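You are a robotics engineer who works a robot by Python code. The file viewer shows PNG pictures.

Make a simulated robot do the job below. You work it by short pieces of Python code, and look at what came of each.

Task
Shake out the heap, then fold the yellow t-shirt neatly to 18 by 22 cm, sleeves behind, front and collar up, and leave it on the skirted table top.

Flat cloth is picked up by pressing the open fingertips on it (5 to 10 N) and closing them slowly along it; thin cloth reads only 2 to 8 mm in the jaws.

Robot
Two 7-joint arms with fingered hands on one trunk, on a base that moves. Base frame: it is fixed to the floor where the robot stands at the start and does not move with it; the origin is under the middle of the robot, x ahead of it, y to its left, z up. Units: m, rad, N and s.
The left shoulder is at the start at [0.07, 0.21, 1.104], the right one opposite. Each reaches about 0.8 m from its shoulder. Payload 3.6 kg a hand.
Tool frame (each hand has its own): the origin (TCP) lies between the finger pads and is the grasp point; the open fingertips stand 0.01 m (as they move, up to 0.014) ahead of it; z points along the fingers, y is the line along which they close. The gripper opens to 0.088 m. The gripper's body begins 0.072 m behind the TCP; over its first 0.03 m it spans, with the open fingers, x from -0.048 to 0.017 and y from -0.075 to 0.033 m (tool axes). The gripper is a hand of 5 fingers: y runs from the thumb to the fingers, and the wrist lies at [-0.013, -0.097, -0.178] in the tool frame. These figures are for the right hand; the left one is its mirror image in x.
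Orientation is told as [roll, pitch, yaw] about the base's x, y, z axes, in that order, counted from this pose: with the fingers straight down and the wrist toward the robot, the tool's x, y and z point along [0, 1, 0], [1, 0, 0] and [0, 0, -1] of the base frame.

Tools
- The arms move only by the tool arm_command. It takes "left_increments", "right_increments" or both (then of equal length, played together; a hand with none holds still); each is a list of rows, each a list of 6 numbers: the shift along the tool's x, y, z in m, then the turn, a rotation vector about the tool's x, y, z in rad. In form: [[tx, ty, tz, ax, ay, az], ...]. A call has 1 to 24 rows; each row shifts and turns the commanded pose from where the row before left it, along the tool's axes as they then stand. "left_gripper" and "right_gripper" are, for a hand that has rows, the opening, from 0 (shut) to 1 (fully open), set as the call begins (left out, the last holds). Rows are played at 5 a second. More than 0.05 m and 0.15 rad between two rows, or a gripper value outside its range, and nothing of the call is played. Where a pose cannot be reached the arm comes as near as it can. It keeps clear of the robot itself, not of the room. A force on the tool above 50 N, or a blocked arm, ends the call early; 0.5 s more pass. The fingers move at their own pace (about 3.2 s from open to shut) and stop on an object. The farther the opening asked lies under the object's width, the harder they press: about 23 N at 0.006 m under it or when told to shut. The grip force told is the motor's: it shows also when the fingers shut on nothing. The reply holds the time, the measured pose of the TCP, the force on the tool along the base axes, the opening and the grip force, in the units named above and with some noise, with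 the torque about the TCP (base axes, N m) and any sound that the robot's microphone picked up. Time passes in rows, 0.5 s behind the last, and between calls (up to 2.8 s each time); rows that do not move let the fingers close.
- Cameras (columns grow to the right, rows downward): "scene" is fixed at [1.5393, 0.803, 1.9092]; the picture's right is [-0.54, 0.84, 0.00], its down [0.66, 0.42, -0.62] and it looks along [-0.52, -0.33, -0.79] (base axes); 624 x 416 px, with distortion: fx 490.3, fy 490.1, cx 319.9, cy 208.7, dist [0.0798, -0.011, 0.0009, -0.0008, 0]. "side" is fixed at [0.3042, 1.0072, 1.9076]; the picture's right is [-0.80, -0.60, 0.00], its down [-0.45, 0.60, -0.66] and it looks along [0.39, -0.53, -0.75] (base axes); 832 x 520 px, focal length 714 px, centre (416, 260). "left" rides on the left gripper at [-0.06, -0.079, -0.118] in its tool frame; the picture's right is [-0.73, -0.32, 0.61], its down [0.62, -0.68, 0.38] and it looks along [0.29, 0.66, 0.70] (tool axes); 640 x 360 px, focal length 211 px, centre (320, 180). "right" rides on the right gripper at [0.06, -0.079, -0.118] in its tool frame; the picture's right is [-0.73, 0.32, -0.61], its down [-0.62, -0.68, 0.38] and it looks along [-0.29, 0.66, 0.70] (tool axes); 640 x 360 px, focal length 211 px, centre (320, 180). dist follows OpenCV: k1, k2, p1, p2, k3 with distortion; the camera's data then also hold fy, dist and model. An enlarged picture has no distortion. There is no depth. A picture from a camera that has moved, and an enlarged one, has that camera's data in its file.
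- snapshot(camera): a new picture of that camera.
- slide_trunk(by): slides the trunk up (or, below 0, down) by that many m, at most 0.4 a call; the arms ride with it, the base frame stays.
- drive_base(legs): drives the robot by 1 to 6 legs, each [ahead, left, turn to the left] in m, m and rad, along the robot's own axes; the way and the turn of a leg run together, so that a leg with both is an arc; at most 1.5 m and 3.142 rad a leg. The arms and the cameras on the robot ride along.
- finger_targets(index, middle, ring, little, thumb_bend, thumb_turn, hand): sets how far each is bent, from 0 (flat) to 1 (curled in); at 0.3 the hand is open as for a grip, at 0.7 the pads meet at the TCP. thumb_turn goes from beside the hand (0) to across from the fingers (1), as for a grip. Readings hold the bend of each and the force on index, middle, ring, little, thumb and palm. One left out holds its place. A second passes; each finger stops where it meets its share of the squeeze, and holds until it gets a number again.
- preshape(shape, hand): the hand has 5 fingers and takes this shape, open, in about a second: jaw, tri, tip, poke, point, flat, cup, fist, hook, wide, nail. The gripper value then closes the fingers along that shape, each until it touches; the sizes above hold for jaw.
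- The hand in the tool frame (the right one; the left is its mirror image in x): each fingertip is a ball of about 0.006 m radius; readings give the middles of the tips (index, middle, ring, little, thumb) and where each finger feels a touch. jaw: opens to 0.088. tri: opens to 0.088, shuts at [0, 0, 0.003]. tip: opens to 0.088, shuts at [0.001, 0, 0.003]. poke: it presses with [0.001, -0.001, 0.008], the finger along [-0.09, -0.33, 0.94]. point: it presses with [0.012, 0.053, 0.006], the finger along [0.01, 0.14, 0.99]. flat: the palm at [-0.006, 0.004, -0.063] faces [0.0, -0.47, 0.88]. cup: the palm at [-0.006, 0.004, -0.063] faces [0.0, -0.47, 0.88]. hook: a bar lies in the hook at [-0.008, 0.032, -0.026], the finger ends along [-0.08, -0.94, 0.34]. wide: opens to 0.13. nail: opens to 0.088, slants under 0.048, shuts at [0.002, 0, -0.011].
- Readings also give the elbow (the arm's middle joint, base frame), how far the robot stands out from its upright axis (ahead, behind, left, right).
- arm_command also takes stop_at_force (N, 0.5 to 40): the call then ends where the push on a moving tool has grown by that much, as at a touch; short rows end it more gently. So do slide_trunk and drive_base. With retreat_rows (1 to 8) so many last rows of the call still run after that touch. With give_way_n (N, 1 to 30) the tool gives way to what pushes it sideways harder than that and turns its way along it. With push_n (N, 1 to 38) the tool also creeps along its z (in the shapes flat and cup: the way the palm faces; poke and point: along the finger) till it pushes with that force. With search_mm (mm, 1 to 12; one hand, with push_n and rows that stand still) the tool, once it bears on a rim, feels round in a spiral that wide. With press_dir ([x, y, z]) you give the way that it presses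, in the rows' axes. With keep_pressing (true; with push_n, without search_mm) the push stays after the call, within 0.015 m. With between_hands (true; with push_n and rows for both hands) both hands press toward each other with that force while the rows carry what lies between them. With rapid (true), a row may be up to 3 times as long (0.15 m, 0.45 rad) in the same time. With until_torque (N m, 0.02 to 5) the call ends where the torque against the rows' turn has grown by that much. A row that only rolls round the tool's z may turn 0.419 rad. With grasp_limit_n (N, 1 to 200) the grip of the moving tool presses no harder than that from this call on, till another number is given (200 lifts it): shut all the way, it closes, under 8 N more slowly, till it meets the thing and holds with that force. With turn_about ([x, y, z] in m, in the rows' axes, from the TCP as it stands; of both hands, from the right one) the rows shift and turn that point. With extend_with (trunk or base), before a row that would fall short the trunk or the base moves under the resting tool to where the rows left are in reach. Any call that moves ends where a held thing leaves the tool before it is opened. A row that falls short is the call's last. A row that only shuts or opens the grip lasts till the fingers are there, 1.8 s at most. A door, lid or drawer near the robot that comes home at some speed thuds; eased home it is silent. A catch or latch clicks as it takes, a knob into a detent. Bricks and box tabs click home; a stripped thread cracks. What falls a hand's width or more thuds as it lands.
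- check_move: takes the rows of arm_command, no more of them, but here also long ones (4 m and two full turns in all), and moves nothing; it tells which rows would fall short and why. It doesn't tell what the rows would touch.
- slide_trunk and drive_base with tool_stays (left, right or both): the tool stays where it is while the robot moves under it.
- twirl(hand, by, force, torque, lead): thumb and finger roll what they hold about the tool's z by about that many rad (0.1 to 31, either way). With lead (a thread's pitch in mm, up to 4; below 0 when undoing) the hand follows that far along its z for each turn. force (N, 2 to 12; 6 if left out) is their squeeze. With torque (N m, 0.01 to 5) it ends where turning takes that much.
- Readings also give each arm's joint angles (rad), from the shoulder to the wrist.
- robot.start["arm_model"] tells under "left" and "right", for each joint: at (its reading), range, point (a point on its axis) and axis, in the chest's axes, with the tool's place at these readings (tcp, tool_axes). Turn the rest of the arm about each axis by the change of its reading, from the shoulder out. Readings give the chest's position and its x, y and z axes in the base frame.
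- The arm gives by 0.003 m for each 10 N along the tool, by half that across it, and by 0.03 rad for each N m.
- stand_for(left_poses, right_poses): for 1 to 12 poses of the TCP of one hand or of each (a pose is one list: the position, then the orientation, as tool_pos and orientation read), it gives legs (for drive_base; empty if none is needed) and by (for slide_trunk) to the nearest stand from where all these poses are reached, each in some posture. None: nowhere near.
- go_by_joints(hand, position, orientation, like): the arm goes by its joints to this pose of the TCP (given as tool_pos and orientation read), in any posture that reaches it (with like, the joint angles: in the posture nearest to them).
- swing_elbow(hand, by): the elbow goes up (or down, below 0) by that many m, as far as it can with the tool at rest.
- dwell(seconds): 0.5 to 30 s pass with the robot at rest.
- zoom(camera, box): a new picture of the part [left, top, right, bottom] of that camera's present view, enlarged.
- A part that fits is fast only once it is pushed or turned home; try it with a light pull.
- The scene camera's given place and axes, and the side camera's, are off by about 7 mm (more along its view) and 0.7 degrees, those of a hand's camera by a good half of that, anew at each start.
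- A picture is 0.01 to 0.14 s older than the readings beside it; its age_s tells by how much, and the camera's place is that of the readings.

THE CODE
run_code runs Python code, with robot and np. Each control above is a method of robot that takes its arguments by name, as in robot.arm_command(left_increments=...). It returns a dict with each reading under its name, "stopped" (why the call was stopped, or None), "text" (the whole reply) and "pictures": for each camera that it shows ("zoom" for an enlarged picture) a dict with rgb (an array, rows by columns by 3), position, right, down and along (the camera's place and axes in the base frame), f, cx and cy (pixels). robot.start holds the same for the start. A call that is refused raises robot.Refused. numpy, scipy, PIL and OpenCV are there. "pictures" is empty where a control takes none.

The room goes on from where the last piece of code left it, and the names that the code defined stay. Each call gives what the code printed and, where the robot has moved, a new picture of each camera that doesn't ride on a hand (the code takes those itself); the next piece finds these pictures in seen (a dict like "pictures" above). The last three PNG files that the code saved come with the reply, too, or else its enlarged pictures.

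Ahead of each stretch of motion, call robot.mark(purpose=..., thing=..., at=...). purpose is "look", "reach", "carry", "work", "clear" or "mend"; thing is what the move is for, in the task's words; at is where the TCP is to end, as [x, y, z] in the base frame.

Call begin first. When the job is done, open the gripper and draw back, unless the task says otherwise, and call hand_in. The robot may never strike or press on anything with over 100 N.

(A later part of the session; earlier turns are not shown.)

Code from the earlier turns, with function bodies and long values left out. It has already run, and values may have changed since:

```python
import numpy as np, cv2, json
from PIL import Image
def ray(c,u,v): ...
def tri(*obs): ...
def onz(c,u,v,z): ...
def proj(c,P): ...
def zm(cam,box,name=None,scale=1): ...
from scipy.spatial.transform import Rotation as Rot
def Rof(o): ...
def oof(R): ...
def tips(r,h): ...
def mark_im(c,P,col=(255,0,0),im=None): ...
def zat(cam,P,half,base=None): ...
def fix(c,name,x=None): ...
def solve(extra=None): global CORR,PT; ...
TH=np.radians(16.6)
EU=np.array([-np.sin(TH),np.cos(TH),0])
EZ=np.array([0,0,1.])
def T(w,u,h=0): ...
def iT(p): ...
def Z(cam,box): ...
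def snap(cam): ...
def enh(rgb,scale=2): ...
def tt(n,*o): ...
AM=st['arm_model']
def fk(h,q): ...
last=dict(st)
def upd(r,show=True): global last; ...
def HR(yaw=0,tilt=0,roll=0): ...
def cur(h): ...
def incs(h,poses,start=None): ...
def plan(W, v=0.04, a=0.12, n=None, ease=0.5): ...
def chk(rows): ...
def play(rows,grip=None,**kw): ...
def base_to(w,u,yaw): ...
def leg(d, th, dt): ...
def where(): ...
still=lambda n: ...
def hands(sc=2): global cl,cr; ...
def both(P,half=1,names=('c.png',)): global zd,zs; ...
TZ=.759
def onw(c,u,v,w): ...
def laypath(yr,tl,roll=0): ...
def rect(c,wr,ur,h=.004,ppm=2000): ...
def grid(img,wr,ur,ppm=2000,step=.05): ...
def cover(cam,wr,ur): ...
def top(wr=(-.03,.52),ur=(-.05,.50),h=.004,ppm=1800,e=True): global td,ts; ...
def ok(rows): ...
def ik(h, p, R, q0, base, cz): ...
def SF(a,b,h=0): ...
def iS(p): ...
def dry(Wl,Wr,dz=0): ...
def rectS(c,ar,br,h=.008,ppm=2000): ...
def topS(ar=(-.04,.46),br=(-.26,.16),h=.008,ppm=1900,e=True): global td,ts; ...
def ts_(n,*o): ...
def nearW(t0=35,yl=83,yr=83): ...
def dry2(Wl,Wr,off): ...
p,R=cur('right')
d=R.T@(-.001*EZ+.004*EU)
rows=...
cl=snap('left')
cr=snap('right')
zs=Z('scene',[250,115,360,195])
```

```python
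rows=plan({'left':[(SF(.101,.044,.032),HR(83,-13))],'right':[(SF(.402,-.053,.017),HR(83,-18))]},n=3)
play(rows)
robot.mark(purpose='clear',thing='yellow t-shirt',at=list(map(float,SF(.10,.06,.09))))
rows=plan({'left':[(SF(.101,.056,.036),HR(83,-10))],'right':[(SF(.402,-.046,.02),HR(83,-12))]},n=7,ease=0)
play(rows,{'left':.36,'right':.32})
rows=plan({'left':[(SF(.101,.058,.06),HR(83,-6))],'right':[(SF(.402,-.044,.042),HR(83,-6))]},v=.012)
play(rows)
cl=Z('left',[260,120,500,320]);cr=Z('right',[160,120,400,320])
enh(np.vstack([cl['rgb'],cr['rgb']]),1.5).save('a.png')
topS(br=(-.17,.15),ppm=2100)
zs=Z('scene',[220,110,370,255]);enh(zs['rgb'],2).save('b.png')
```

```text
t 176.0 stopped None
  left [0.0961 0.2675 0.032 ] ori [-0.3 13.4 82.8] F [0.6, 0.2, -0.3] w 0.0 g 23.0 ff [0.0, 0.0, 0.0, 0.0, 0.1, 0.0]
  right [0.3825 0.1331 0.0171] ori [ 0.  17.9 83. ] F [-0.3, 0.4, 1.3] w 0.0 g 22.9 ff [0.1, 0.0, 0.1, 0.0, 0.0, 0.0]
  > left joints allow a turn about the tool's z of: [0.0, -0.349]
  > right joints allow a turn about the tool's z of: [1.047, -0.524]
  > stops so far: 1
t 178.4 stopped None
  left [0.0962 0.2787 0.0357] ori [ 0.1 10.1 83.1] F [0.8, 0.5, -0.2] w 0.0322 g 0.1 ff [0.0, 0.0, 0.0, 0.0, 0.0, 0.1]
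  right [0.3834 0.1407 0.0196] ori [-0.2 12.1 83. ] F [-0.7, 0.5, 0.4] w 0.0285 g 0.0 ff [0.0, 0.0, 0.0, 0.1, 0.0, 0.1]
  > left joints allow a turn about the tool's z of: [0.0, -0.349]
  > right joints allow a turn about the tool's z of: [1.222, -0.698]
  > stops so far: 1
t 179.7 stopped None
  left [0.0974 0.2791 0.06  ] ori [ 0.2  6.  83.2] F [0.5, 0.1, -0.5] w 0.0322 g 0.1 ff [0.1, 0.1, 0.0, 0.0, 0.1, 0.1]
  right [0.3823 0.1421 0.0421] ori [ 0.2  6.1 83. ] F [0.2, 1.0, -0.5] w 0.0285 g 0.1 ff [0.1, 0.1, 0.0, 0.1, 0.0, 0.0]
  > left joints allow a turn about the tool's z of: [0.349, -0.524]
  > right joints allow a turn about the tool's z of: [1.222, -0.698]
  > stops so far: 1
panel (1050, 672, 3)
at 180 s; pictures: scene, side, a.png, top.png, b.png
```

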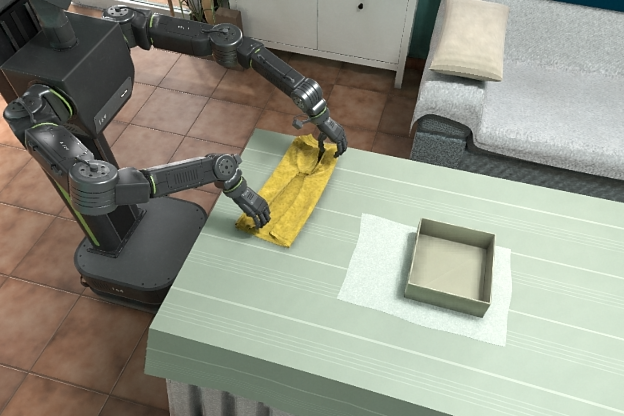

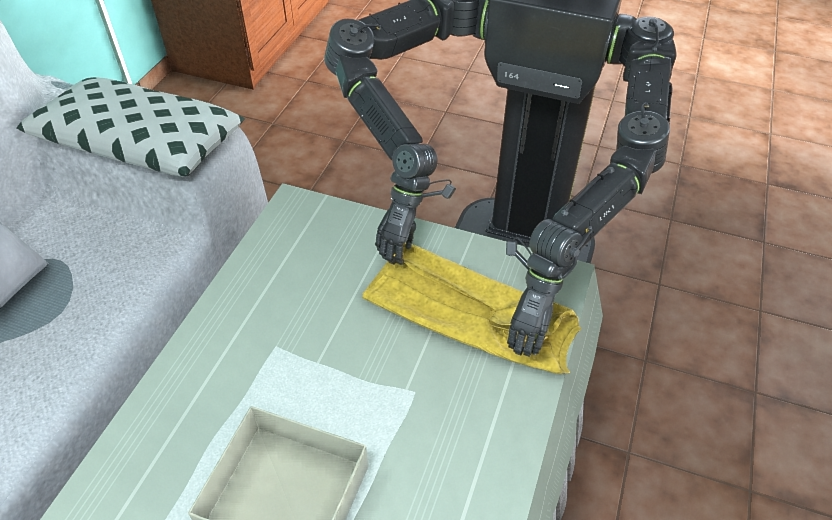

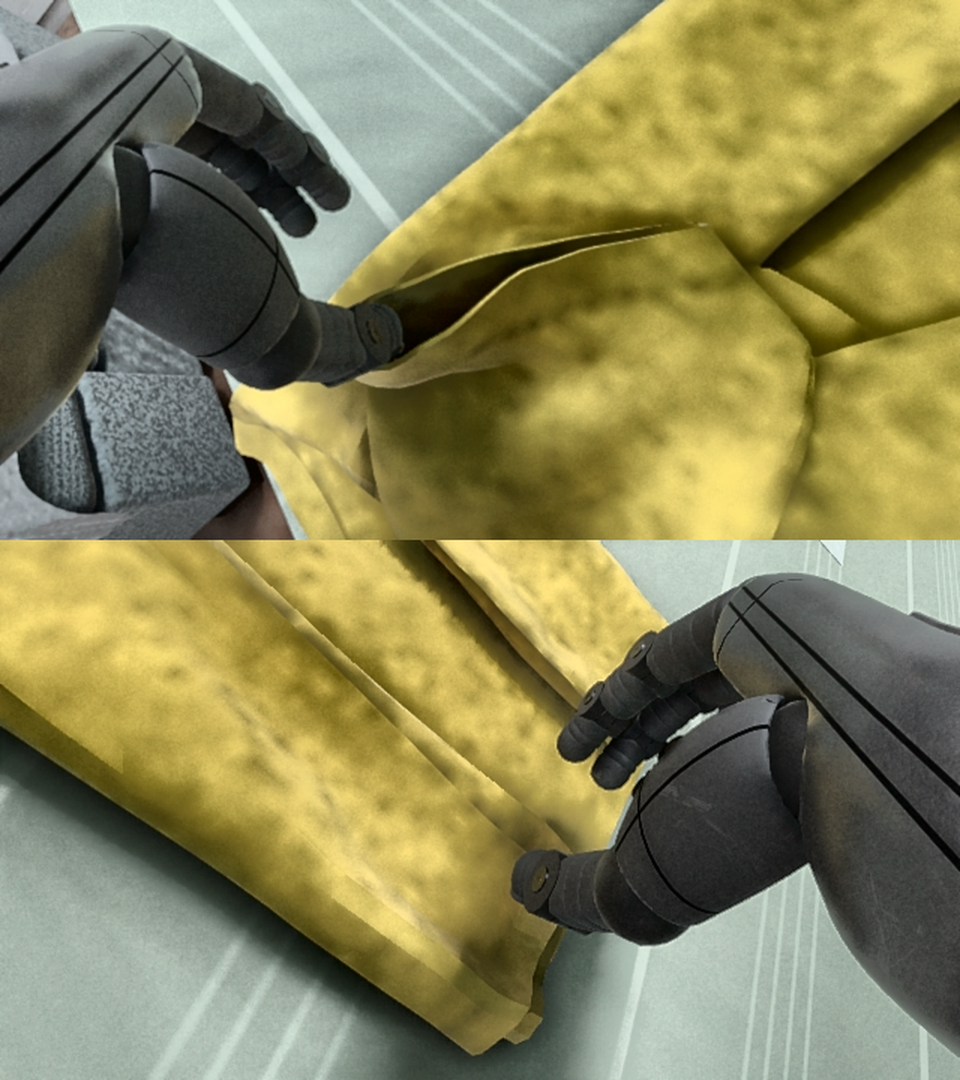

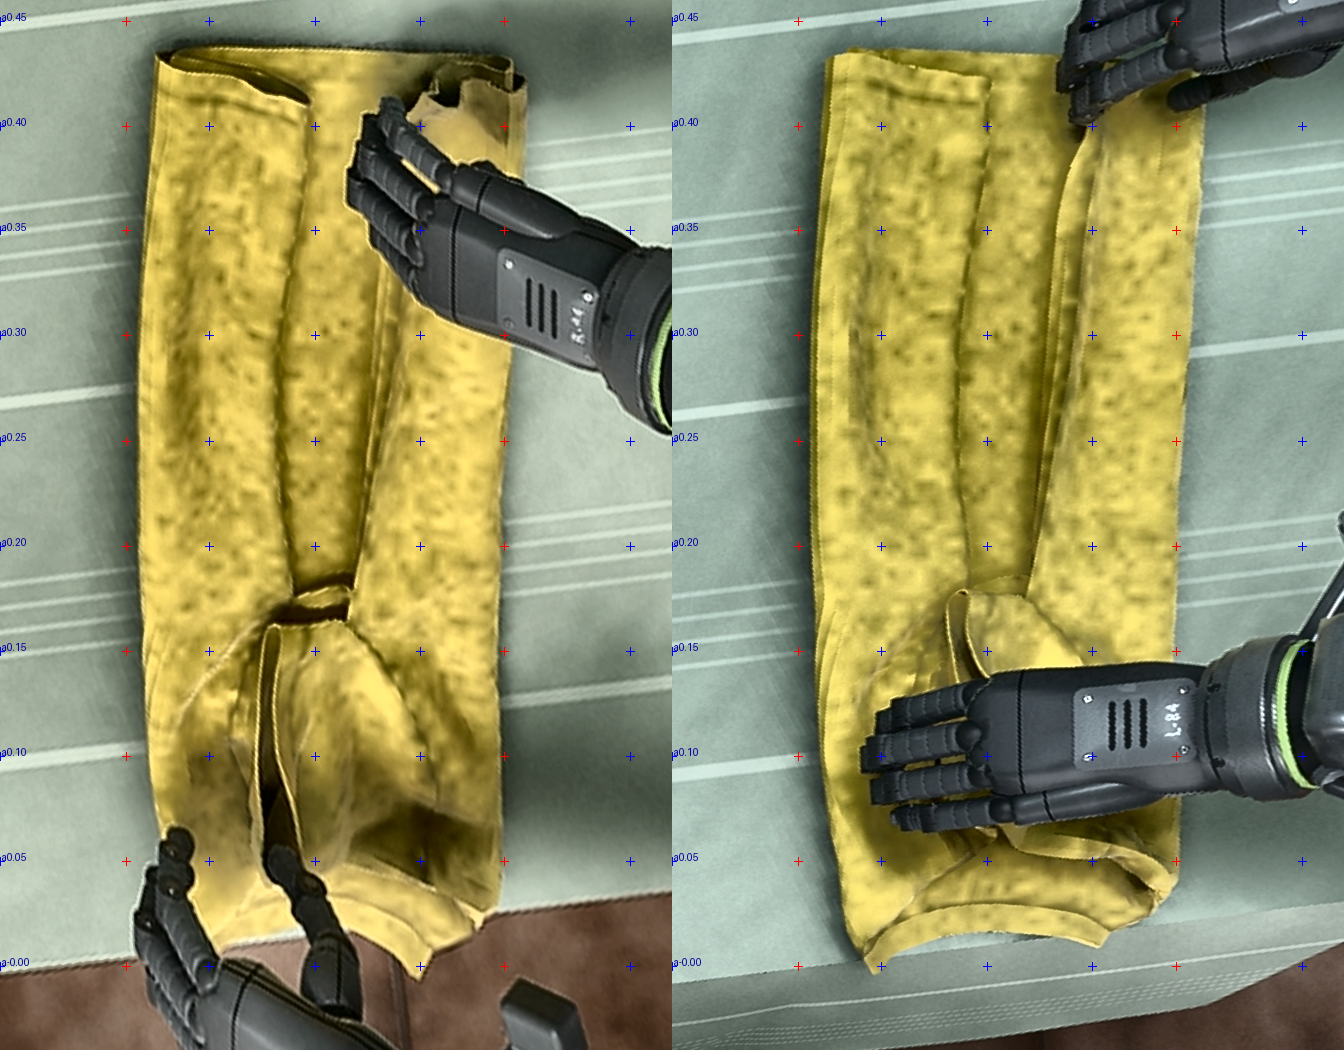

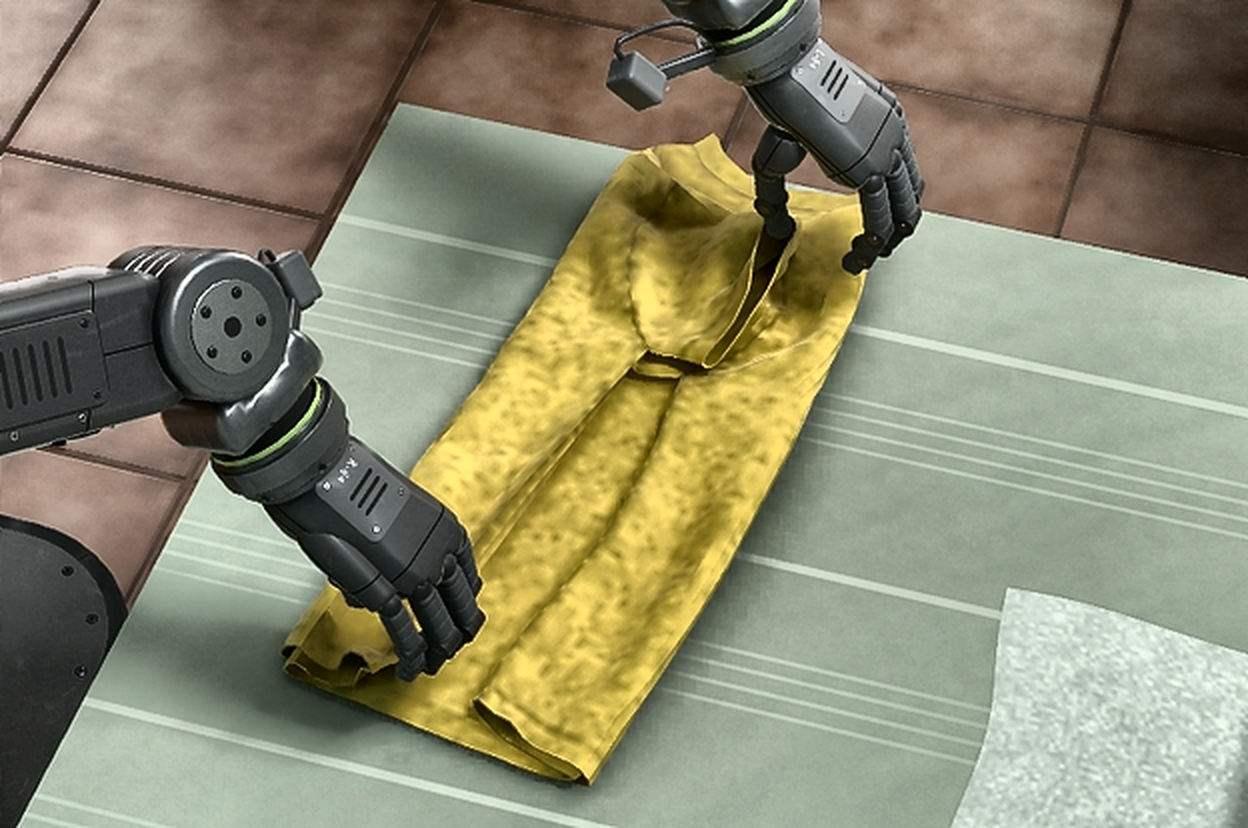

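```python
rows=plan({'left':[(SF(.115,.056,.058),HR(83,-6)),(SF(.13,.056,.07),HR(83,-6))],'right':[(SF(.402,-.045,.07),HR(83,-3)),(SF(.402,-.046,.09),HR(83,0))]},v=.014)
play(rows)
cl=Z('left',[260,120,500,320]);enh(cl['rgb'],2).save('a.png')
zs=Z('scene',[260,115,360,195]);enh(zs['rgb'],2).save('b.png')
```

```text
t 181.0 stopped None
  left [0.1256 0.2748 0.0701] ori [ 0.2  6.  83.2] F [0.5, 0.3, -0.3] w 0.0322 g 0.0 ff [0.0, 0.0, 0.0, 0.0, 0.1, 0.0]
  right [0.3837 0.1403 0.0905] ori [-0.1  0.2 83.1] F [-0.2, 1.0, -0.3] w 0.0285 g 0.1 ff [0.0, 0.0, 0.0, 0.0, 0.1, 0.0]
  > left joints allow a turn about the tool's z of: [0.349, -0.524]
  > right joints allow a turn about the tool's z of: [1.396, -0.698]
  > stops so far: 1
at 181 s; pictures: scene, side, a.png, b.png
```

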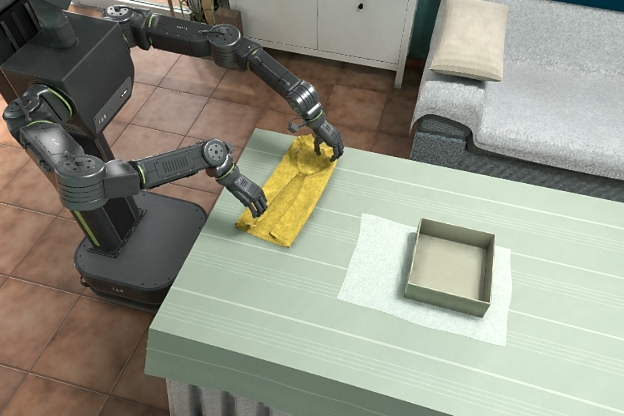

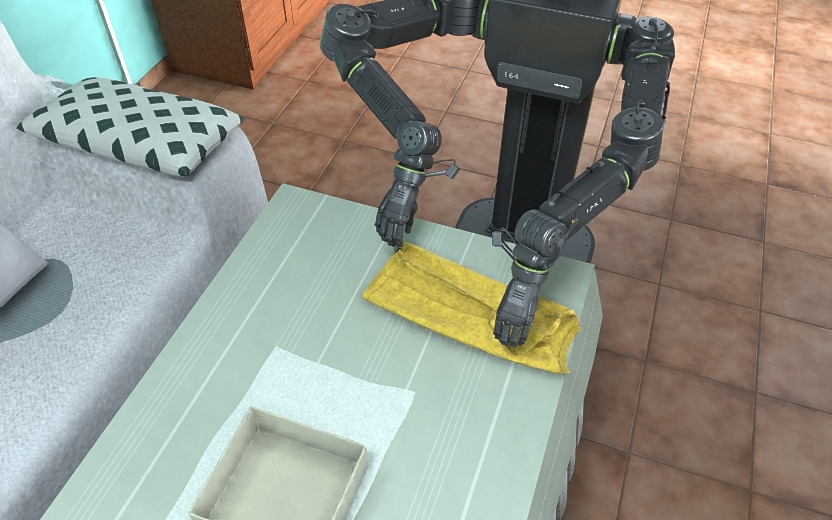

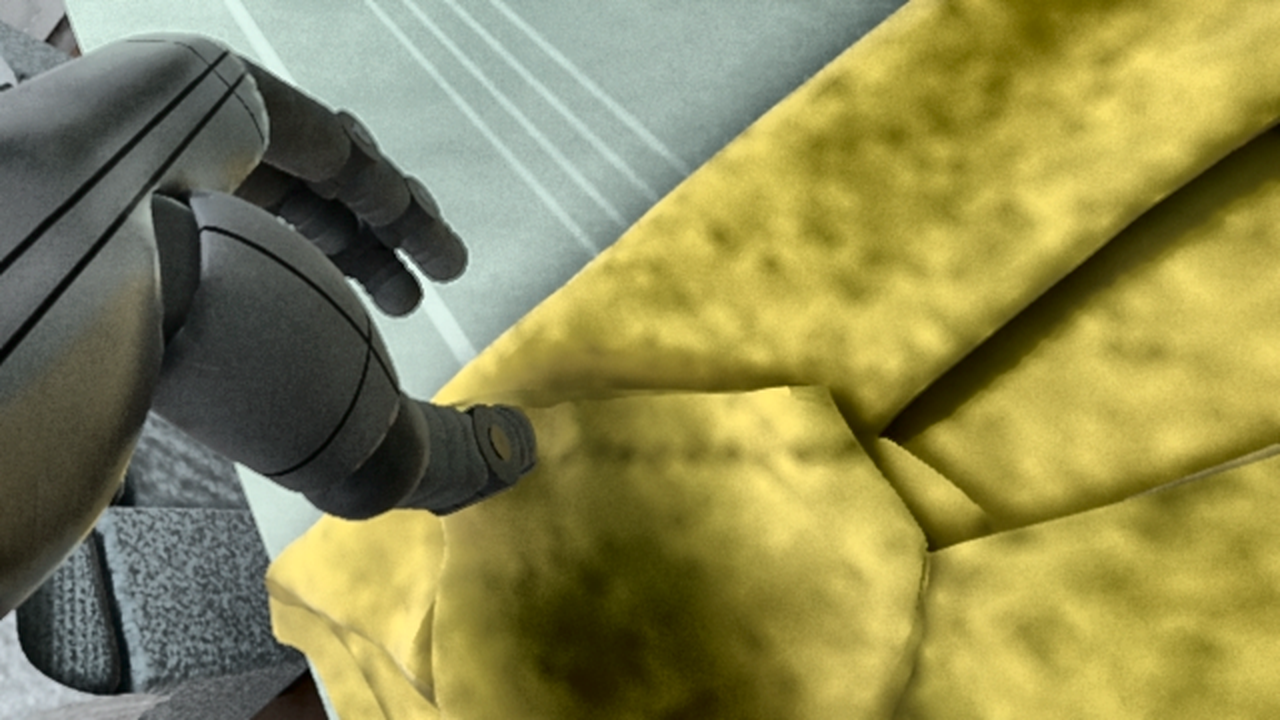

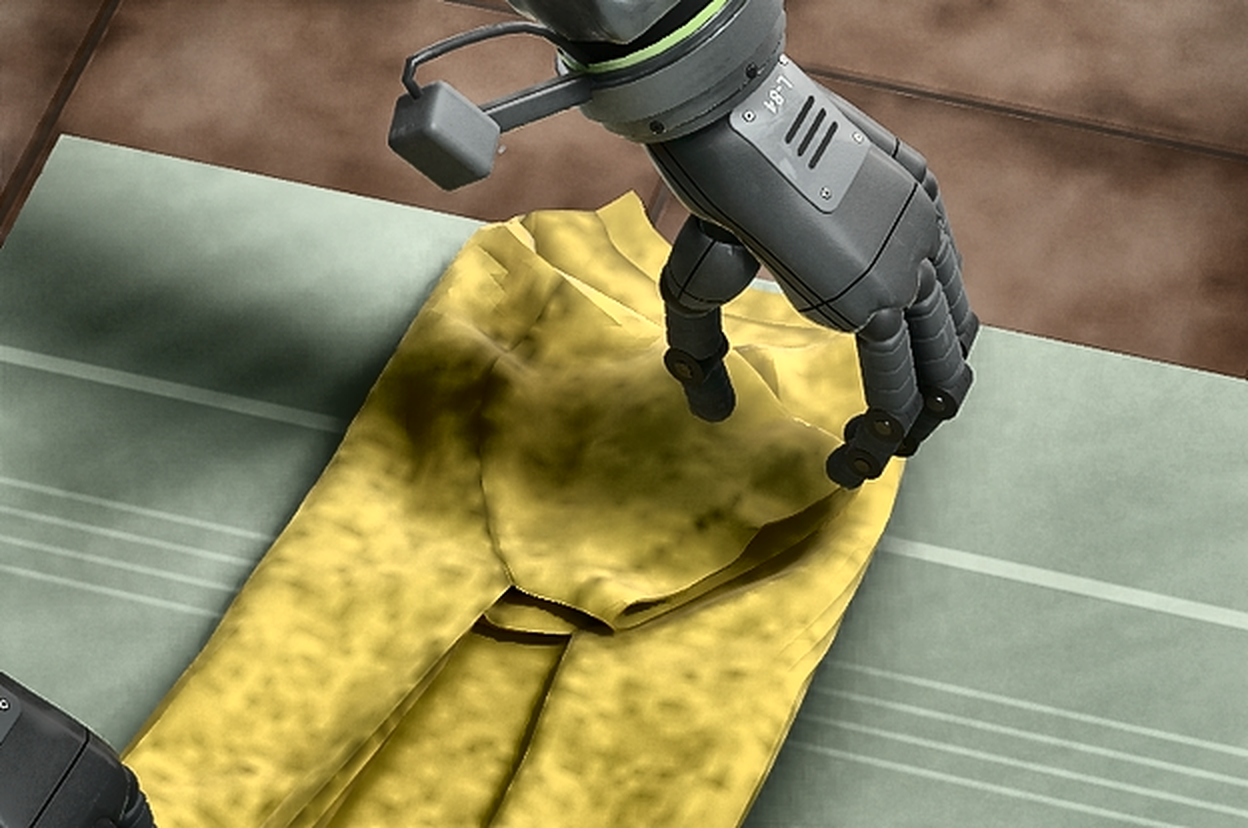

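```python
def as_if(B2,cz):
    x,y,th=last['robot x, y, heading'];o2=T(B2[0],B2[1]);o2[2]=cz
    Q=Rot.from_euler('z',th-(TH+np.radians(B2[2]))).as_matrix();o1=np.array([x,y,last['chest position'][2]])
    return lambda p,R:(o1+Q@(p-o2),Q@R)
def lastW(yl=-27,yr=15,t0=28,te=4):
    Wl=[(T(.02,.28,.10),HR(yl,15)),(T(.0,.278,.01),HR(yl,t0)),(T(-.025,.28,.008),HR(yl,t0)),(T(.03,.275,.10),HR(yl,t0*.7)),(T(.19,.256,.15),HR(yl,10)),(T(.33,.24,.09),HR(yl,te)),(T(.385,.233,.035),HR(yl,te))]
    Wr=[(T(.02,.15,.10),HR(yr,15)),(T(.0,.155,.01),HR(yr,t0)),(T(-.025,.157,.008),HR(yr,t0)),(T(.03,.152,.10),HR(yr,t0*.7)),(T(.18,.133,.14),HR(yr,10)),(T(.31,.118,.085),HR(yr,te)),(T(.355,.112,.035),HR(yr,te))]
    return Wl,Wr
def dry3(Wl,Wr,f):
    rows={'left':incs('left',[f(*w) for w in Wl]),'right':incs('right',[f(*w) for w in Wr])}
    return robot.check_move(left_increments=rows['left'],right_increments=rows['right'])['text'].split('\nleft fingertips')[0].replace('another posture of the arm reaches the last pose; with extend_with the robot looks for a place from which the rows are in reach','')[:400]
for B2,cz in [((-.38,.19,0),1.07),((-.38,.19,0),1.12),((-.42,.19,0),1.07),((-.42,.19,0),1.0)]:
    for yl,yr,t0,te in [(-27,15,28,6),(-37,25,28,14),(-37,25,18,20)]:
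        print(B2,cz,yl,yr,t0,te,'|',dry3(*lastW(yl,yr,t0,te),as_if(B2,cz)))
print(last['left_joint angles'],last['right_joint angles'])
```

```text
(-0.38, 0.19, 0) 1.07 -27 15 28 6 | left hand would fall short: row 1, 2, 3, 4, 7 (row 1: joint 4 at its end (1 is at the shoulder); short by 0.017 m and 0.017 rad; no clear posture reaches the last pose from here; it does with the base 0.1 m ahead and 0.0 to the left; with extend_with the robot looks for a place from which the rows are in reach)
right hand would fall short: row 2, 3, 4 (row 2: joint 3, 4, 5, 6 at its end (1 is at t
(-0.38, 0.19, 0) 1.07 -37 25 28 14 | left hand would fall short: row 1, 2, 4, 7 (row 1: joint 4 at its end (1 is at the shoulder); short by 0.006 m and 0.0 rad; the last pose is in reach with the trunk moved by -0.05 m; with extend_with the robot looks for a place from which the rows are in reach)
right hand would fall short: row 2, 3, 4 (row 2: joint 4 at its end (1 is at the shoulder); short by 0.092 m and 0.227 rad; )
(-0.38, 0.19, 0) 1.07 -37 25 18 20 | left hand would fall short: row 1, 4 (row 1: joint 4 at its end (1 is at the shoulder); short by 0.006 m and 0.0 rad; )
right hand would fall short: row 2, 3, 4 (row 2: joint 4, 5 at its end (1 is at the shoulder); short by 0.069 m and 0.052 rad; )
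(-0.38, 0.19, 0) 1.12 -27 15 28 6 | left hand would fall short: row 7 (row 7: the arm is stretched; short by 0.03 m and 0.0 rad; no clear posture reaches the last pose from here; it does with the base 0.1 m ahead and 0.0 to the left; with extend_with the robot looks for a place from which the rows are in reach)
right hand would fall short: row 2, 3, 4 (row 2: joint 3, 5 at its end (1 is at the shoulder); short by 0.078 m and 0.192 r
(-0.38, 0.19, 0) 1.12 -37 25 28 14 | left hand would fall short: row 7 (row 7: the arm is stretched; short by 0.025 m and 0.0 rad; the last pose is in reach with the trunk moved by -0.1 m; with extend_with the robot looks for a place from which the rows are in reach)
right hand would fall short: row 1, 2, 3, 4, 5 (row 1: joint 5 at its end (1 is at the shoulder); short by 0.018 m and 0.052 rad; )
(-0.38, 0.19, 0) 1.12 -37 25 18 20 | left hand would fall short: row 7 (row 7: the arm is stretched; short by 0.016 m and 0.0 rad; the last pose is in reach with the trunk moved by -0.05 m; with extend_with the robot looks for a place from which the rows are in reach)
right hand would fall short: row 1, 2, 3, 4 (row 1: joint 5 at its end (1 is at the shoulder); short by 0.018 m and 0.052 rad; )
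(-0.42, 0.19, 0) 1.07 -27 15 28 6 | left hand would fall short: row 7 (row 7: the arm is stretched; short by 0.067 m and 0.0 rad; no clear posture reaches the last pose from here; it does with the base 0.1 m ahead and 0.0 to the left; with extend_with the robot looks for a place from which the rows are in reach)
right hand would fall short: row 2, 3, 4, 7 (row 2: joint 5 at its end (1 is at the shoulder); short by 0.062 m and 0.14 r
(-0.42, 0.19, 0) 1.07 -37 25 28 14 | left hand would fall short: row 7 (row 7: the arm is stretched; short by 0.059 m and 0.0 rad; no clear posture reaches the last pose from here; it does with the base 0.1 m ahead and 0.0 to the left; with extend_with the robot looks for a place from which the rows are in reach)
right hand would fall short: row 2, 3, 4, 7 (row 2: joint 5 at its end (1 is at the shoulder); short by 0.072 m and 0.175 
(-0.42, 0.19, 0) 1.07 -37 25 18 20 | left hand would fall short: row 7 (row 7: the arm is stretched; short by 0.046 m and 0.0 rad; no clear posture reaches the last pose from here; it does with the base 0.1 m ahead and 0.0 to the left; with extend_with the robot looks for a place from which the rows are in reach)
right hand would fall short: row 2, 3, 4, 7 (row 2: joint 5 at its end (1 is at the shoulder); short by 0.056 m and 0.052 
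(-0.42, 0.19, 0) 1.0 -27 15 28 6 | left hand would fall short: row 2, 3, 4, 7 (row 2: joint 4 at its end (1 is at the shoulder); short by 0.058 m and 0.14 rad; no clear posture reaches the last pose from here; it does with the base 0.1 m ahead and 0.0 to the left; with extend_with the robot looks for a place from which the rows are in reach)
right hand would fall short: row 2, 3, 4, 7 (row 2: joint 3, 4, 5, 6 at its end (1 is at th
(-0.42, 0.19, 0) 1.0 -37 25 28 14 | left hand would fall short: row 3, 4, 7 (row 3: joint 4 at its end (1 is at the shoulder); short by 0.011 m and 0.0 rad; no clear posture reaches the last pose from here; it does with the base 0.1 m ahead and 0.0 to the left; with extend_with the robot looks for a place from which the rows are in reach)
right hand would fall short: row 2, 3, 4, 7 (row 2: joint 4, 5 at its end (1 is at the shoulder
(-0.42, 0.19, 0) 1.0 -37 25 18 20 | left hand would fall short: row 3, 7 (row 3: joint 4 at its end (1 is at the shoulder); short by 0.007 m and 0.0 rad; no clear posture reaches the last pose from here; it does with the base 0.1 m ahead and 0.0 to the left; with extend_with the robot looks for a place from which the rows are in reach)
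right hand would fall short: row 2, 3 (row 2: joint 5 at its end (1 is at the shoulder); short by 
[1.532, 0.187, -1.712, 0.693, 1.414, -0.951, 0.48] [1.794, 0.674, -1.99, 1.768, -2.122, 1.082, -1.717]
at 181 s; pictures: scene, side
```

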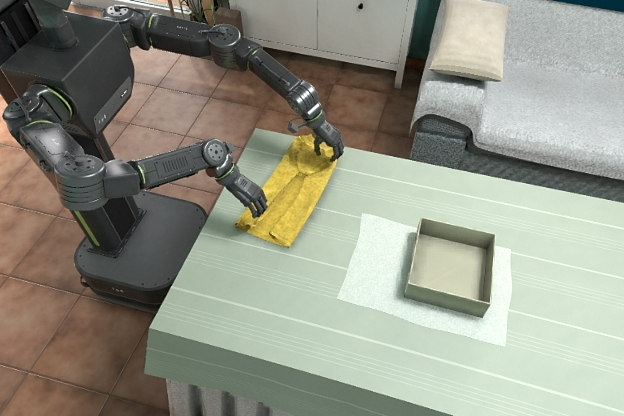

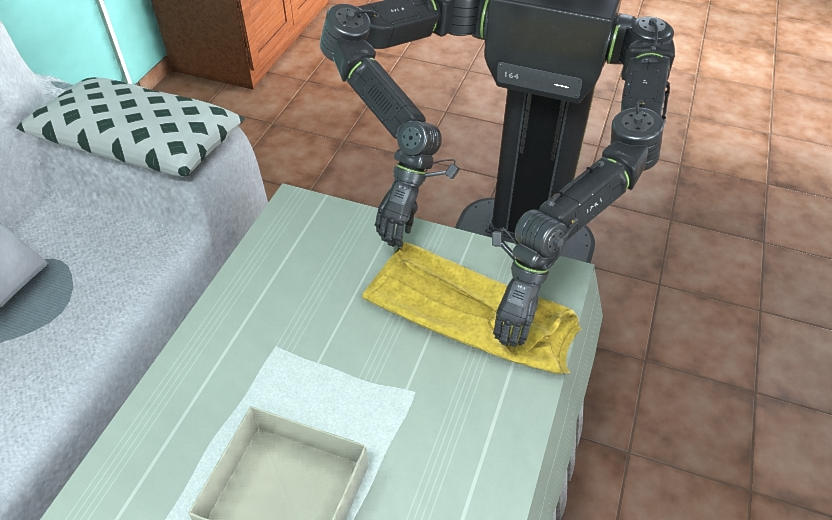

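```python
topS(ar=(-.05,.47),br=(-.16,.16),h=.012,ppm=1900)
Image.fromarray(snap('scene')['rgb']).resize((1248,832),Image.LANCZOS).save('a.png')
Image.fromarray(snap('side')['rgb']).resize((1248,780),Image.LANCZOS).save('b.png')
where()
```

```text
panel (988, 608, 3)
base [ 0.2263 -0.4482] 89.6 chest z 1.0681 [-0.604, 0.336]
at 181 s; pictures: top.png, a.png, b.png
```

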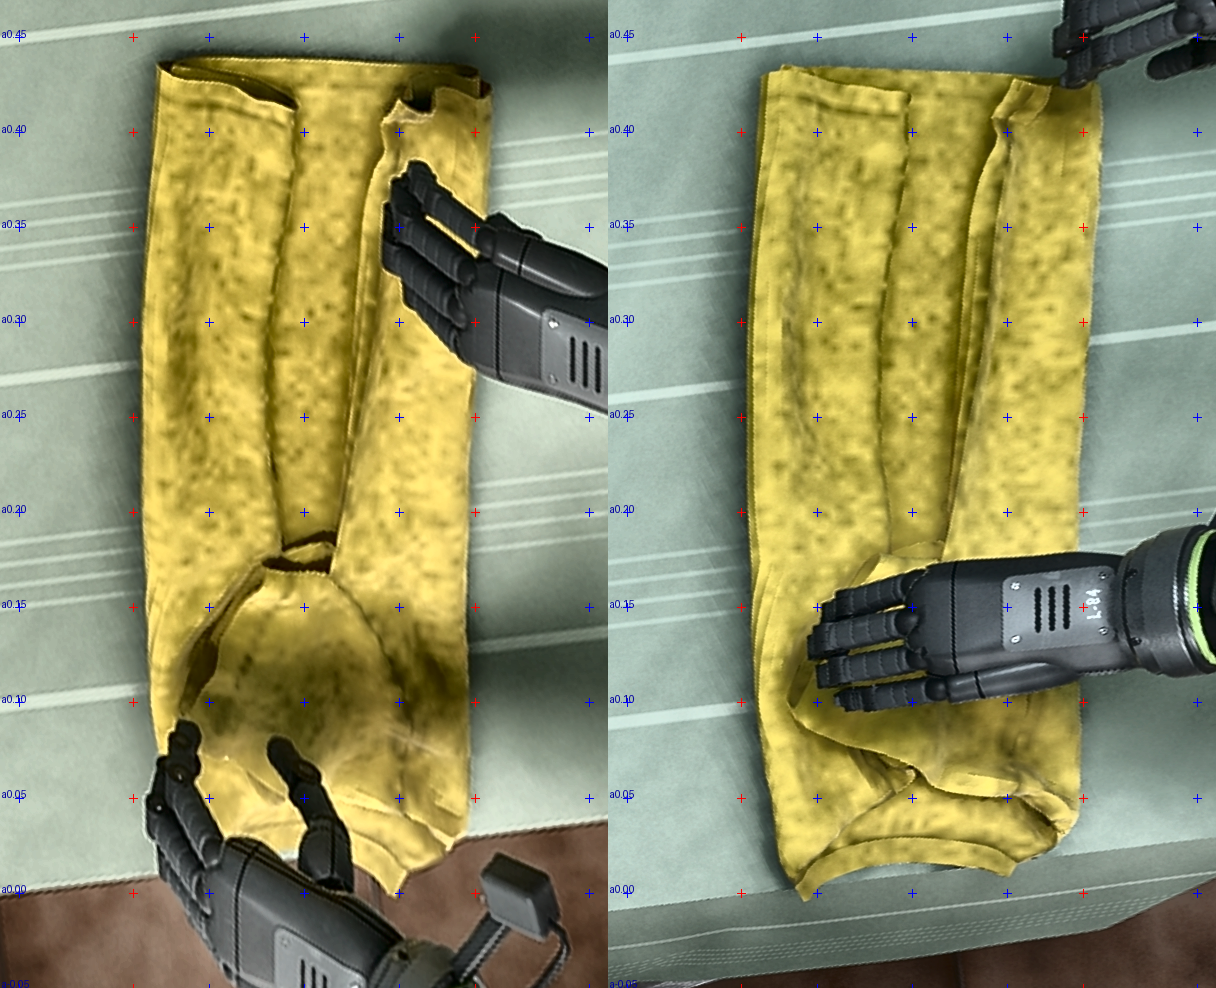

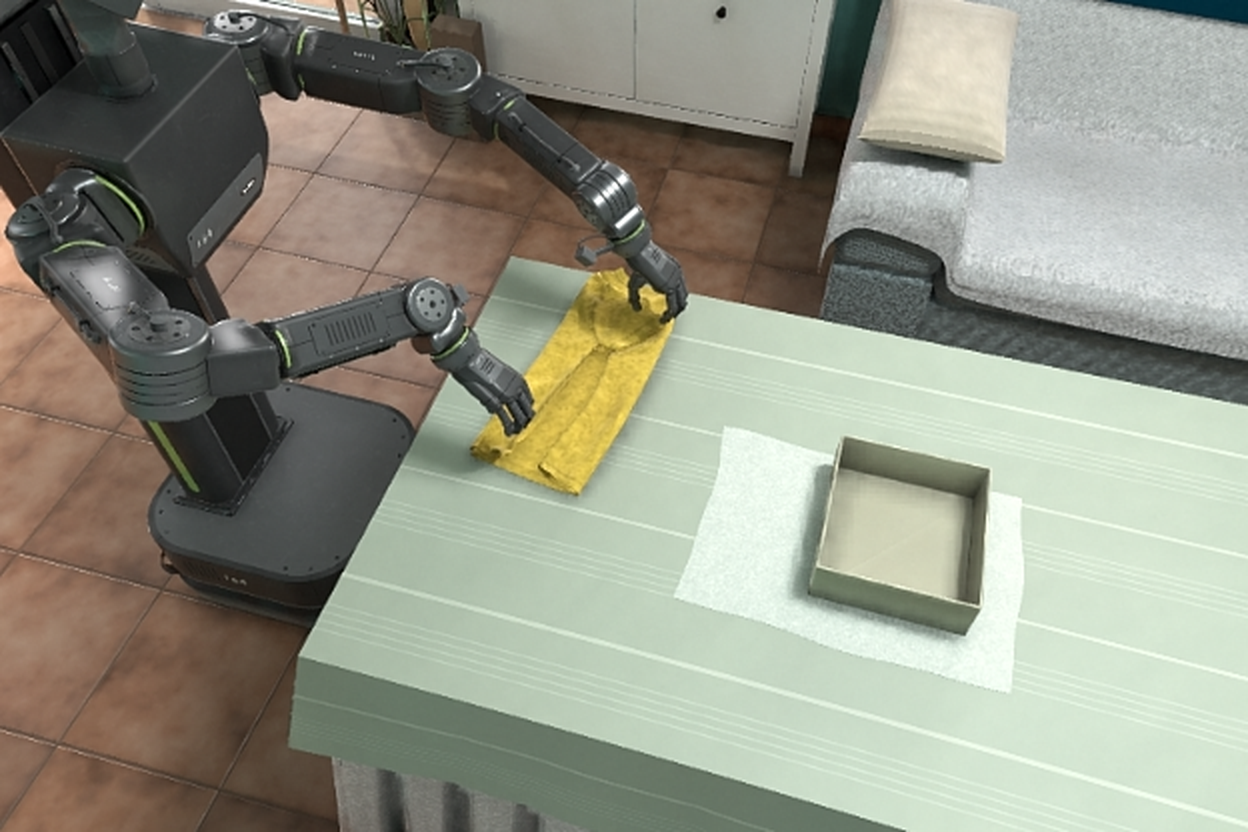

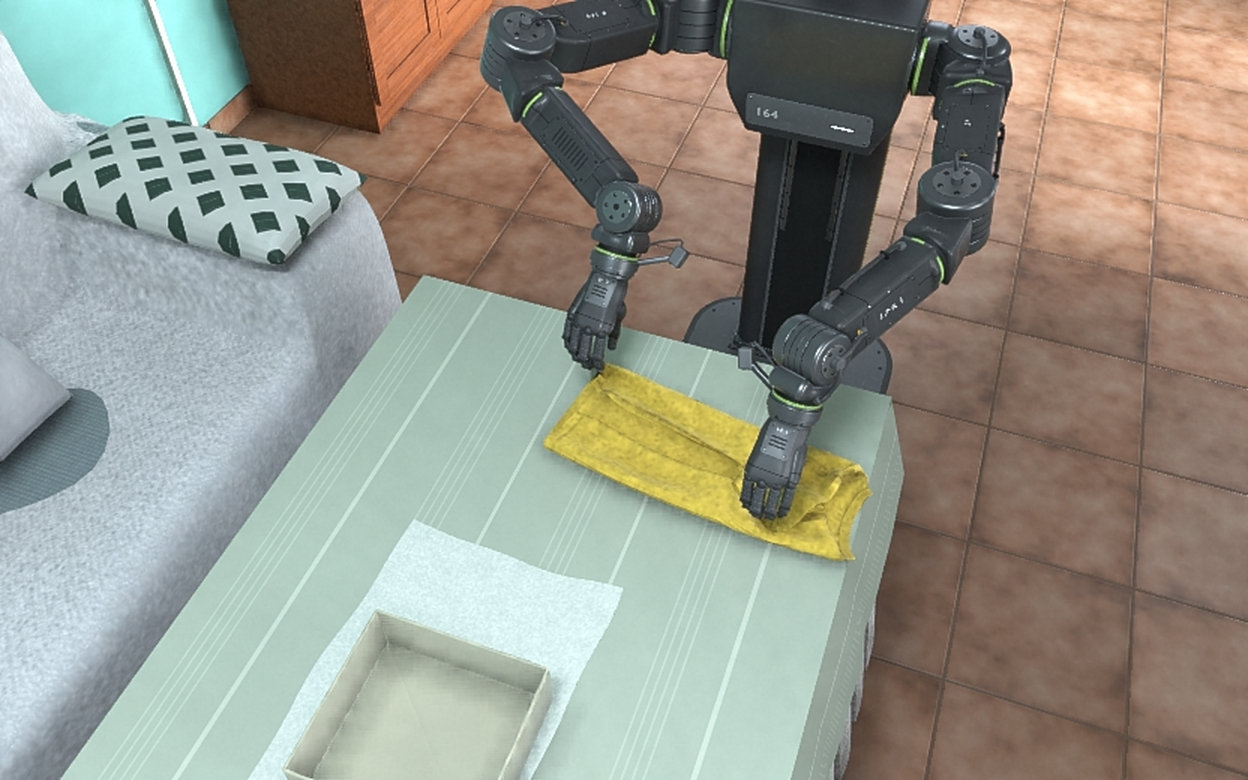

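```python
def Wp(yl=-28,yr=16,t0=10,te=0,we=.37,drag=0):
    Wl=[(T(.0,.28,.09),HR(yl,t0)),(T(.0,.28,.012),HR(yl,t0)),(T(.0-drag,.28,.03),HR(yl,t0)),(T(.04-drag,.275,.08),HR(yl,t0*.7)),(T(.19-drag,.256,.125),HR(yl,t0*.5)),(T(we-.06,.24,.09),HR(yl,te)),(T(we,.233,.035),HR(yl,te))]
    Wr=[(T(.0,.16,.09),HR(yr,t0)),(T(.0,.16,.012),HR(yr,t0)),(T(.0-drag,.16,.03),HR(yr,t0)),(T(.04-drag,.155,.08),HR(yr,t0*.7)),(T(.18-drag,.136,.125),HR(yr,t0*.5)),(T(we-.085,.12,.09),HR(yr,te)),(T(we-.03,.113,.035),HR(yr,te))]
    return Wl,Wr
print(np.array(AM['right']['range']).T, np.array(AM['left']['range']).T)
for cz in (1.0,1.05,1.1):
    print('cz',cz)
    Wl,Wr=Wp()
    for h,W,q0 in (('left',Wl,np.array(last['left_joints']) if 'left_joints' in last else None),('right',Wr,None)):
        pass
print([k for k in last if 'joint' in k])
for cz in (.98,1.02,1.06,1.10):
    for wb in (-.375,-.42):
        print(cz,wb,dry3(*Wp(),as_if((wb,.19,0),cz)));print()
```

```text
[[-1.15192 -0.40143 -2.56563  0.03491 -2.86234 -1.41372 -3.00197]
 [ 2.96706  2.56563  2.56563  2.51327  2.86234  1.41372  3.00197]] [[-1.15192 -0.40143 -2.56563  0.03491 -2.86234 -1.41372 -3.00197]
 [ 2.96706  2.56563  2.56563  2.51327  2.86234  1.41372  3.00197]]
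cz 1.0
cz 1.05
cz 1.1
['left_joint angles', 'right_joint angles', "left joints allow a turn about the tool's z of", "right joints allow a turn about the tool's z of"]
0.98 -0.375 left hand would fall short: row 1, 2, 3, 4, 7 (row 1: joint 4 at its end (1 is at the shoulder); short by 0.036 m and 0.052 rad; no clear posture reaches the last pose from here; it does with the base 0.1 m ahead and 0.0 to the left; it does with the tool turned by [0.436, 0.279, 0.0] rad about the base axes; with extend_with the robot looks for a place from which the rows are in reach)
right hand

0.98 -0.42 left hand would fall short: row 7 (row 7: the arm is stretched; short by 0.066 m and 0.0 rad; no clear posture reaches the last pose from here; it does with the base 0.1 m ahead and 0.0 to the left; with extend_with the robot looks for a place from which the rows are in reach)
right hand would fall short: row 7 (row 7: joint 7 at its end (1 is at the shoulder); short by 0.011 m and 0.0 rad; no cle

1.02 -0.375 left hand would fall short: row 1, 2, 3, 4, 7 (row 1: joint 4 at its end (1 is at the shoulder); short by 0.035 m and 0.052 rad; no clear posture reaches the last pose from here; it does with the base 0.1 m ahead and 0.0 to the left; it does with the tool turned by [0.436, 0.279, 0.0] rad about the base axes; with extend_with the robot looks for a place from which the rows are in reach)
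right hand

1.02 -0.42 left hand would fall short: row 7 (row 7: the arm is stretched; short by 0.064 m and 0.0 rad; no clear posture reaches the last pose from here; it does with the base 0.1 m ahead and 0.0 to the left; with extend_with the robot looks for a place from which the rows are in reach)
right hand would fall short: row 7 (row 7: joint 7 at its end (1 is at the shoulder); short by 0.013 m and 0.0 rad; no cle

1.06 -0.375 left hand would fall short: row 1, 2, 3, 7 (row 1: joint 4 at its end (1 is at the shoulder); short by 0.03 m and 0.035 rad; no clear posture reaches the last pose from here; it does with the base 0.1 m ahead and 0.0 to the left; it does with the tool turned by [0.436, 0.279, 0.0] rad about the base axes; with extend_with the robot looks for a place from which the rows are in reach)
right hand wou

1.06 -0.42 left hand would fall short: row 7 (row 7: the arm is stretched; short by 0.067 m and 0.0 rad; no clear posture reaches the last pose from here; it does with the base 0.1 m ahead and 0.0 to the left; with extend_with the robot looks for a place from which the rows are in reach)
right hand would fall short: row 7 (row 7: joint 7 at its end (1 is at the shoulder); short by 0.018 m and 0.0 rad; no cle

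1.1 -0.375 left hand would fall short: row 1, 7 (row 1: joint 4 at its end (1 is at the shoulder); short by 0.018 m and 0.017 rad; no clear posture reaches the last pose from here; it does with the base 0.1 m ahead and 0.0 to the left; with extend_with the robot looks for a place from which the rows are in reach)

1.1 -0.42 left hand would fall short: row 7 (row 7: the arm is stretched; short by 0.072 m and 0.0 rad; no clear posture reaches the last pose from here; it does with the base 0.1 m ahead and 0.0 to the left and the trunk moved by -0.15; with extend_with the robot looks for a place from which the rows are in reach)
right hand would fall short: row 7 (row 7: joint 7 at its end (1 is at the shoulder); short b
at 181 s; pictures: scene, side
```

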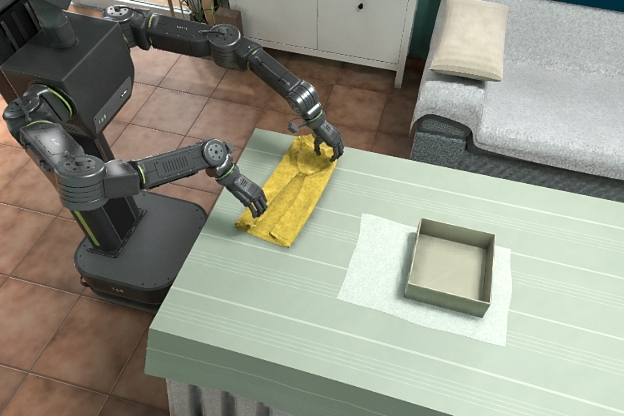

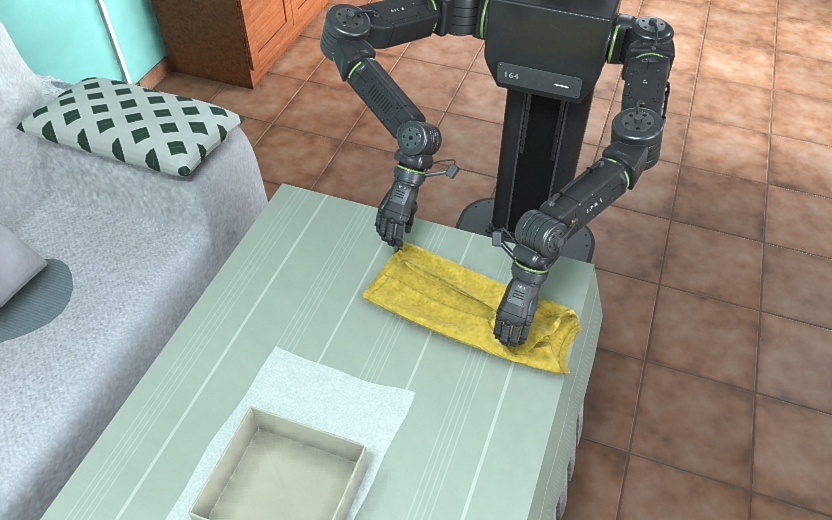

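```python
def chain(wb0=-.54,wb1=-.385,ub0=.215,ub1=.195,yl=-29,yr=16,t0=30,te=-8,dy=6,drag=.06):
    cz=last['chest position'][2]
    f0=as_if((wb0,ub0,0),cz);f1=as_if((wb1,ub1,0),cz)
    out={}
    for h,b,y,s in (('left',.05,yl,-1),('right',-.058,yr,1)):
        a0=.002 if h=='left' else .012
        W=[f0(SF(a0+.015,b,.12),HR(y,t0)),f0(SF(a0+.015,b,.0),HR(y,t0)),f0(SF(a0,b,.01),HR(y,t0)),f0(SF(a0-drag,b,.04),HR(y,t0*.8)),f0(SF(a0-drag+.02,b,.11),HR(y,t0*.5)),
           f1(SF(.13,b,.16),HR(y+s*dy*.3,8)),f1(SF(.22,b,.10),HR(y+s*dy*.7,0)),f1(SF(.30-a0,b,.035),HR(y+s*dy,te)),f1(SF(.325-a0,b,.04),HR(y+s*dy,te)),f1(SF(.325-a0,b,.12),HR(y+s*dy,0))]
        out[h]=incs(h,W)
    t=robot.check_move(left_increments=out['left'],right_increments=out['right'])['text']
    return t.split('\nleft fingertips')[0].replace('another posture of the arm reaches the last pose; with extend_with the robot looks for a place from which the rows are in reach','')[:700]
for wb0 in (-.52,-.56,-.60):
    print(wb0,chain(wb0=wb0));print()
```

```text
-0.52 right hand would fall short: row 1, 2, 3, 4 (row 1: joint 5 at its end (1 is at the shoulder); short by 0.016 m and 0.087 rad; )

-0.56 right hand would fall short: row 1, 2, 3, 4 (row 1: joint 5 at its end (1 is at the shoulder); short by 0.012 m and 0.07 rad; )

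-0.6 right hand would fall short: row 1, 2, 3, 4 (row 1: joint 5 at its end (1 is at the shoulder); short by 0.007 m and 0.035 rad; )
at 181 s; pictures: scene, side
```

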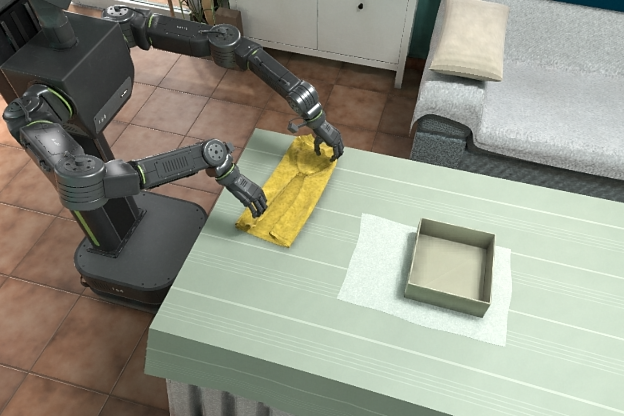

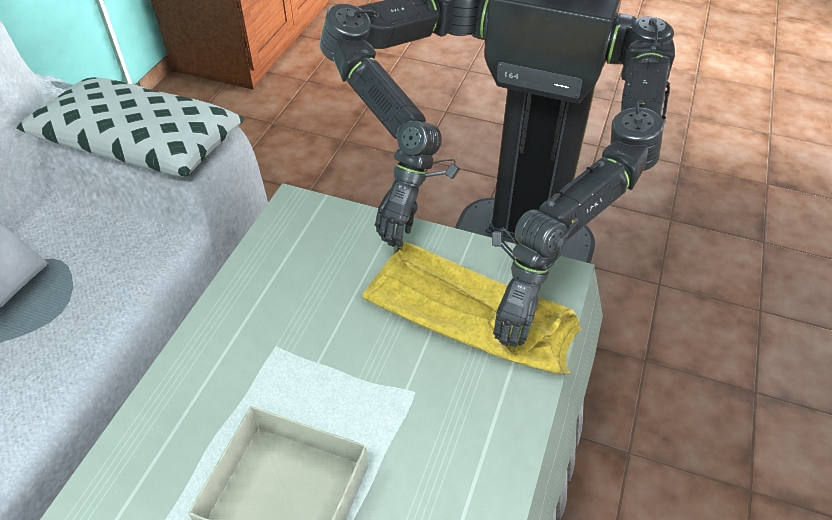

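```python
for yr in (8,16,26,34):
    for ub0 in (.15,.20,.25):
        print(yr,ub0,chain(wb0=-.56,ub0=ub0,yr=yr)[:170])
qn=np.array([1.2,.3,-1.5,1.5,.5,-.9,.9])
for q0 in (qn,np.array(last['right_joint angles'])):
    print(ik('right',SF(.02,-.058,.01),HR(16,30),q0,(-.56,.215,0),1.068))
    print(ik('right',SF(.3,-.058,.03),HR(22,-8),q0,(-.385,.195,0),1.068))
print(ik('left',SF(.02,.05,.01),HR(-29,30),np.array(last['left_joint angles']),(-.56,.215,0),1.068))
```

```text
8 0.15 every row is in reach
8 0.2 right hand would fall short: row 2, 3 (row 2: joint 3, 5 at its end (1 is at the shoulder); short by 0.061 m and 0.017 rad; )
8 0.25 right hand would fall short: row 1, 2, 3, 4 (row 1: joint 5 at its end (1 is at the shoulder); short by 0.005 m and 0.035 rad; )
16 0.15 right hand would fall short: row 2, 3, 4 (row 2: joint 3, 5 at its end (1 is at the shoulder); short by 0.091 m and 0.017 rad; )
16 0.2 right hand would fall short: row 1, 2, 3, 4 (row 1: joint 5 at its end (1 is at the shoulder); short by 0.01 m and 0.052 rad; )
16 0.25 right hand would fall short: row 1, 2, 3, 4 (row 1: joint 5 at its end (1 is at the shoulder); short by 0.011 m and 0.087 rad; )
26 0.15 right hand would fall short: row 1, 2, 3, 4, 9 (row 1: joint 5 at its end (1 is at the shoulder); short by 0.014 m and 0.052 rad; )
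26 0.2 right hand would fall short: row 1, 2, 3, 4, 10 (row 1: joint 5 at its end (1 is at the shoulder); short by 0.007 m and 0.035 rad; )
26 0.25 right hand would fall short: row 4, 10 (row 4: joint 5, 7 at its end (1 is at the shoulder); short by 0.042 m and 0.07 rad; )
34 0.15 right hand would fall short: row 3, 4, 5, 8, 9, 10 (row 3: joint 5, 7 at its end (1 is at the shoulder); short by 0.019 m and 0.0 rad; )
34 0.2 right hand would fall short: row 8, 9, 10 (row 8: joint 7 at its end (1 is at the shoulder); short by 0.017 m and 0.035 rad; )
34 0.25 right hand would fall short: row 8, 9, 10 (row 8: joint 7 at its end (1 is at the shoulder); short by 0.017 m and 0.035 rad; )
(array([ 0.87,  0.61, -1.36,  1.88, -0.14, -0.98,  1.33]), np.float64(0.0), np.float64(0.0))
(array([ 1.27,  0.24, -1.29,  0.98,  1.05, -1.1 ,  0.35]), np.float64(0.0), np.float64(0.0))
(array([ 1.87,  0.13, -2.55,  1.86, -2.84,  1.05, -0.79]), np.float64(0.0034), np.float64(0.188))
(array([ 1.49,  0.25, -1.77,  0.98, -1.72,  0.88, -2.7 ]), np.float64(0.0), np.float64(0.0))
(array([ 0.71,  0.7 , -1.09,  1.82,  0.15, -0.61,  0.87]), np.float64(0.0), np.float64(0.0))
at 181 s; pictures: scene, side
```

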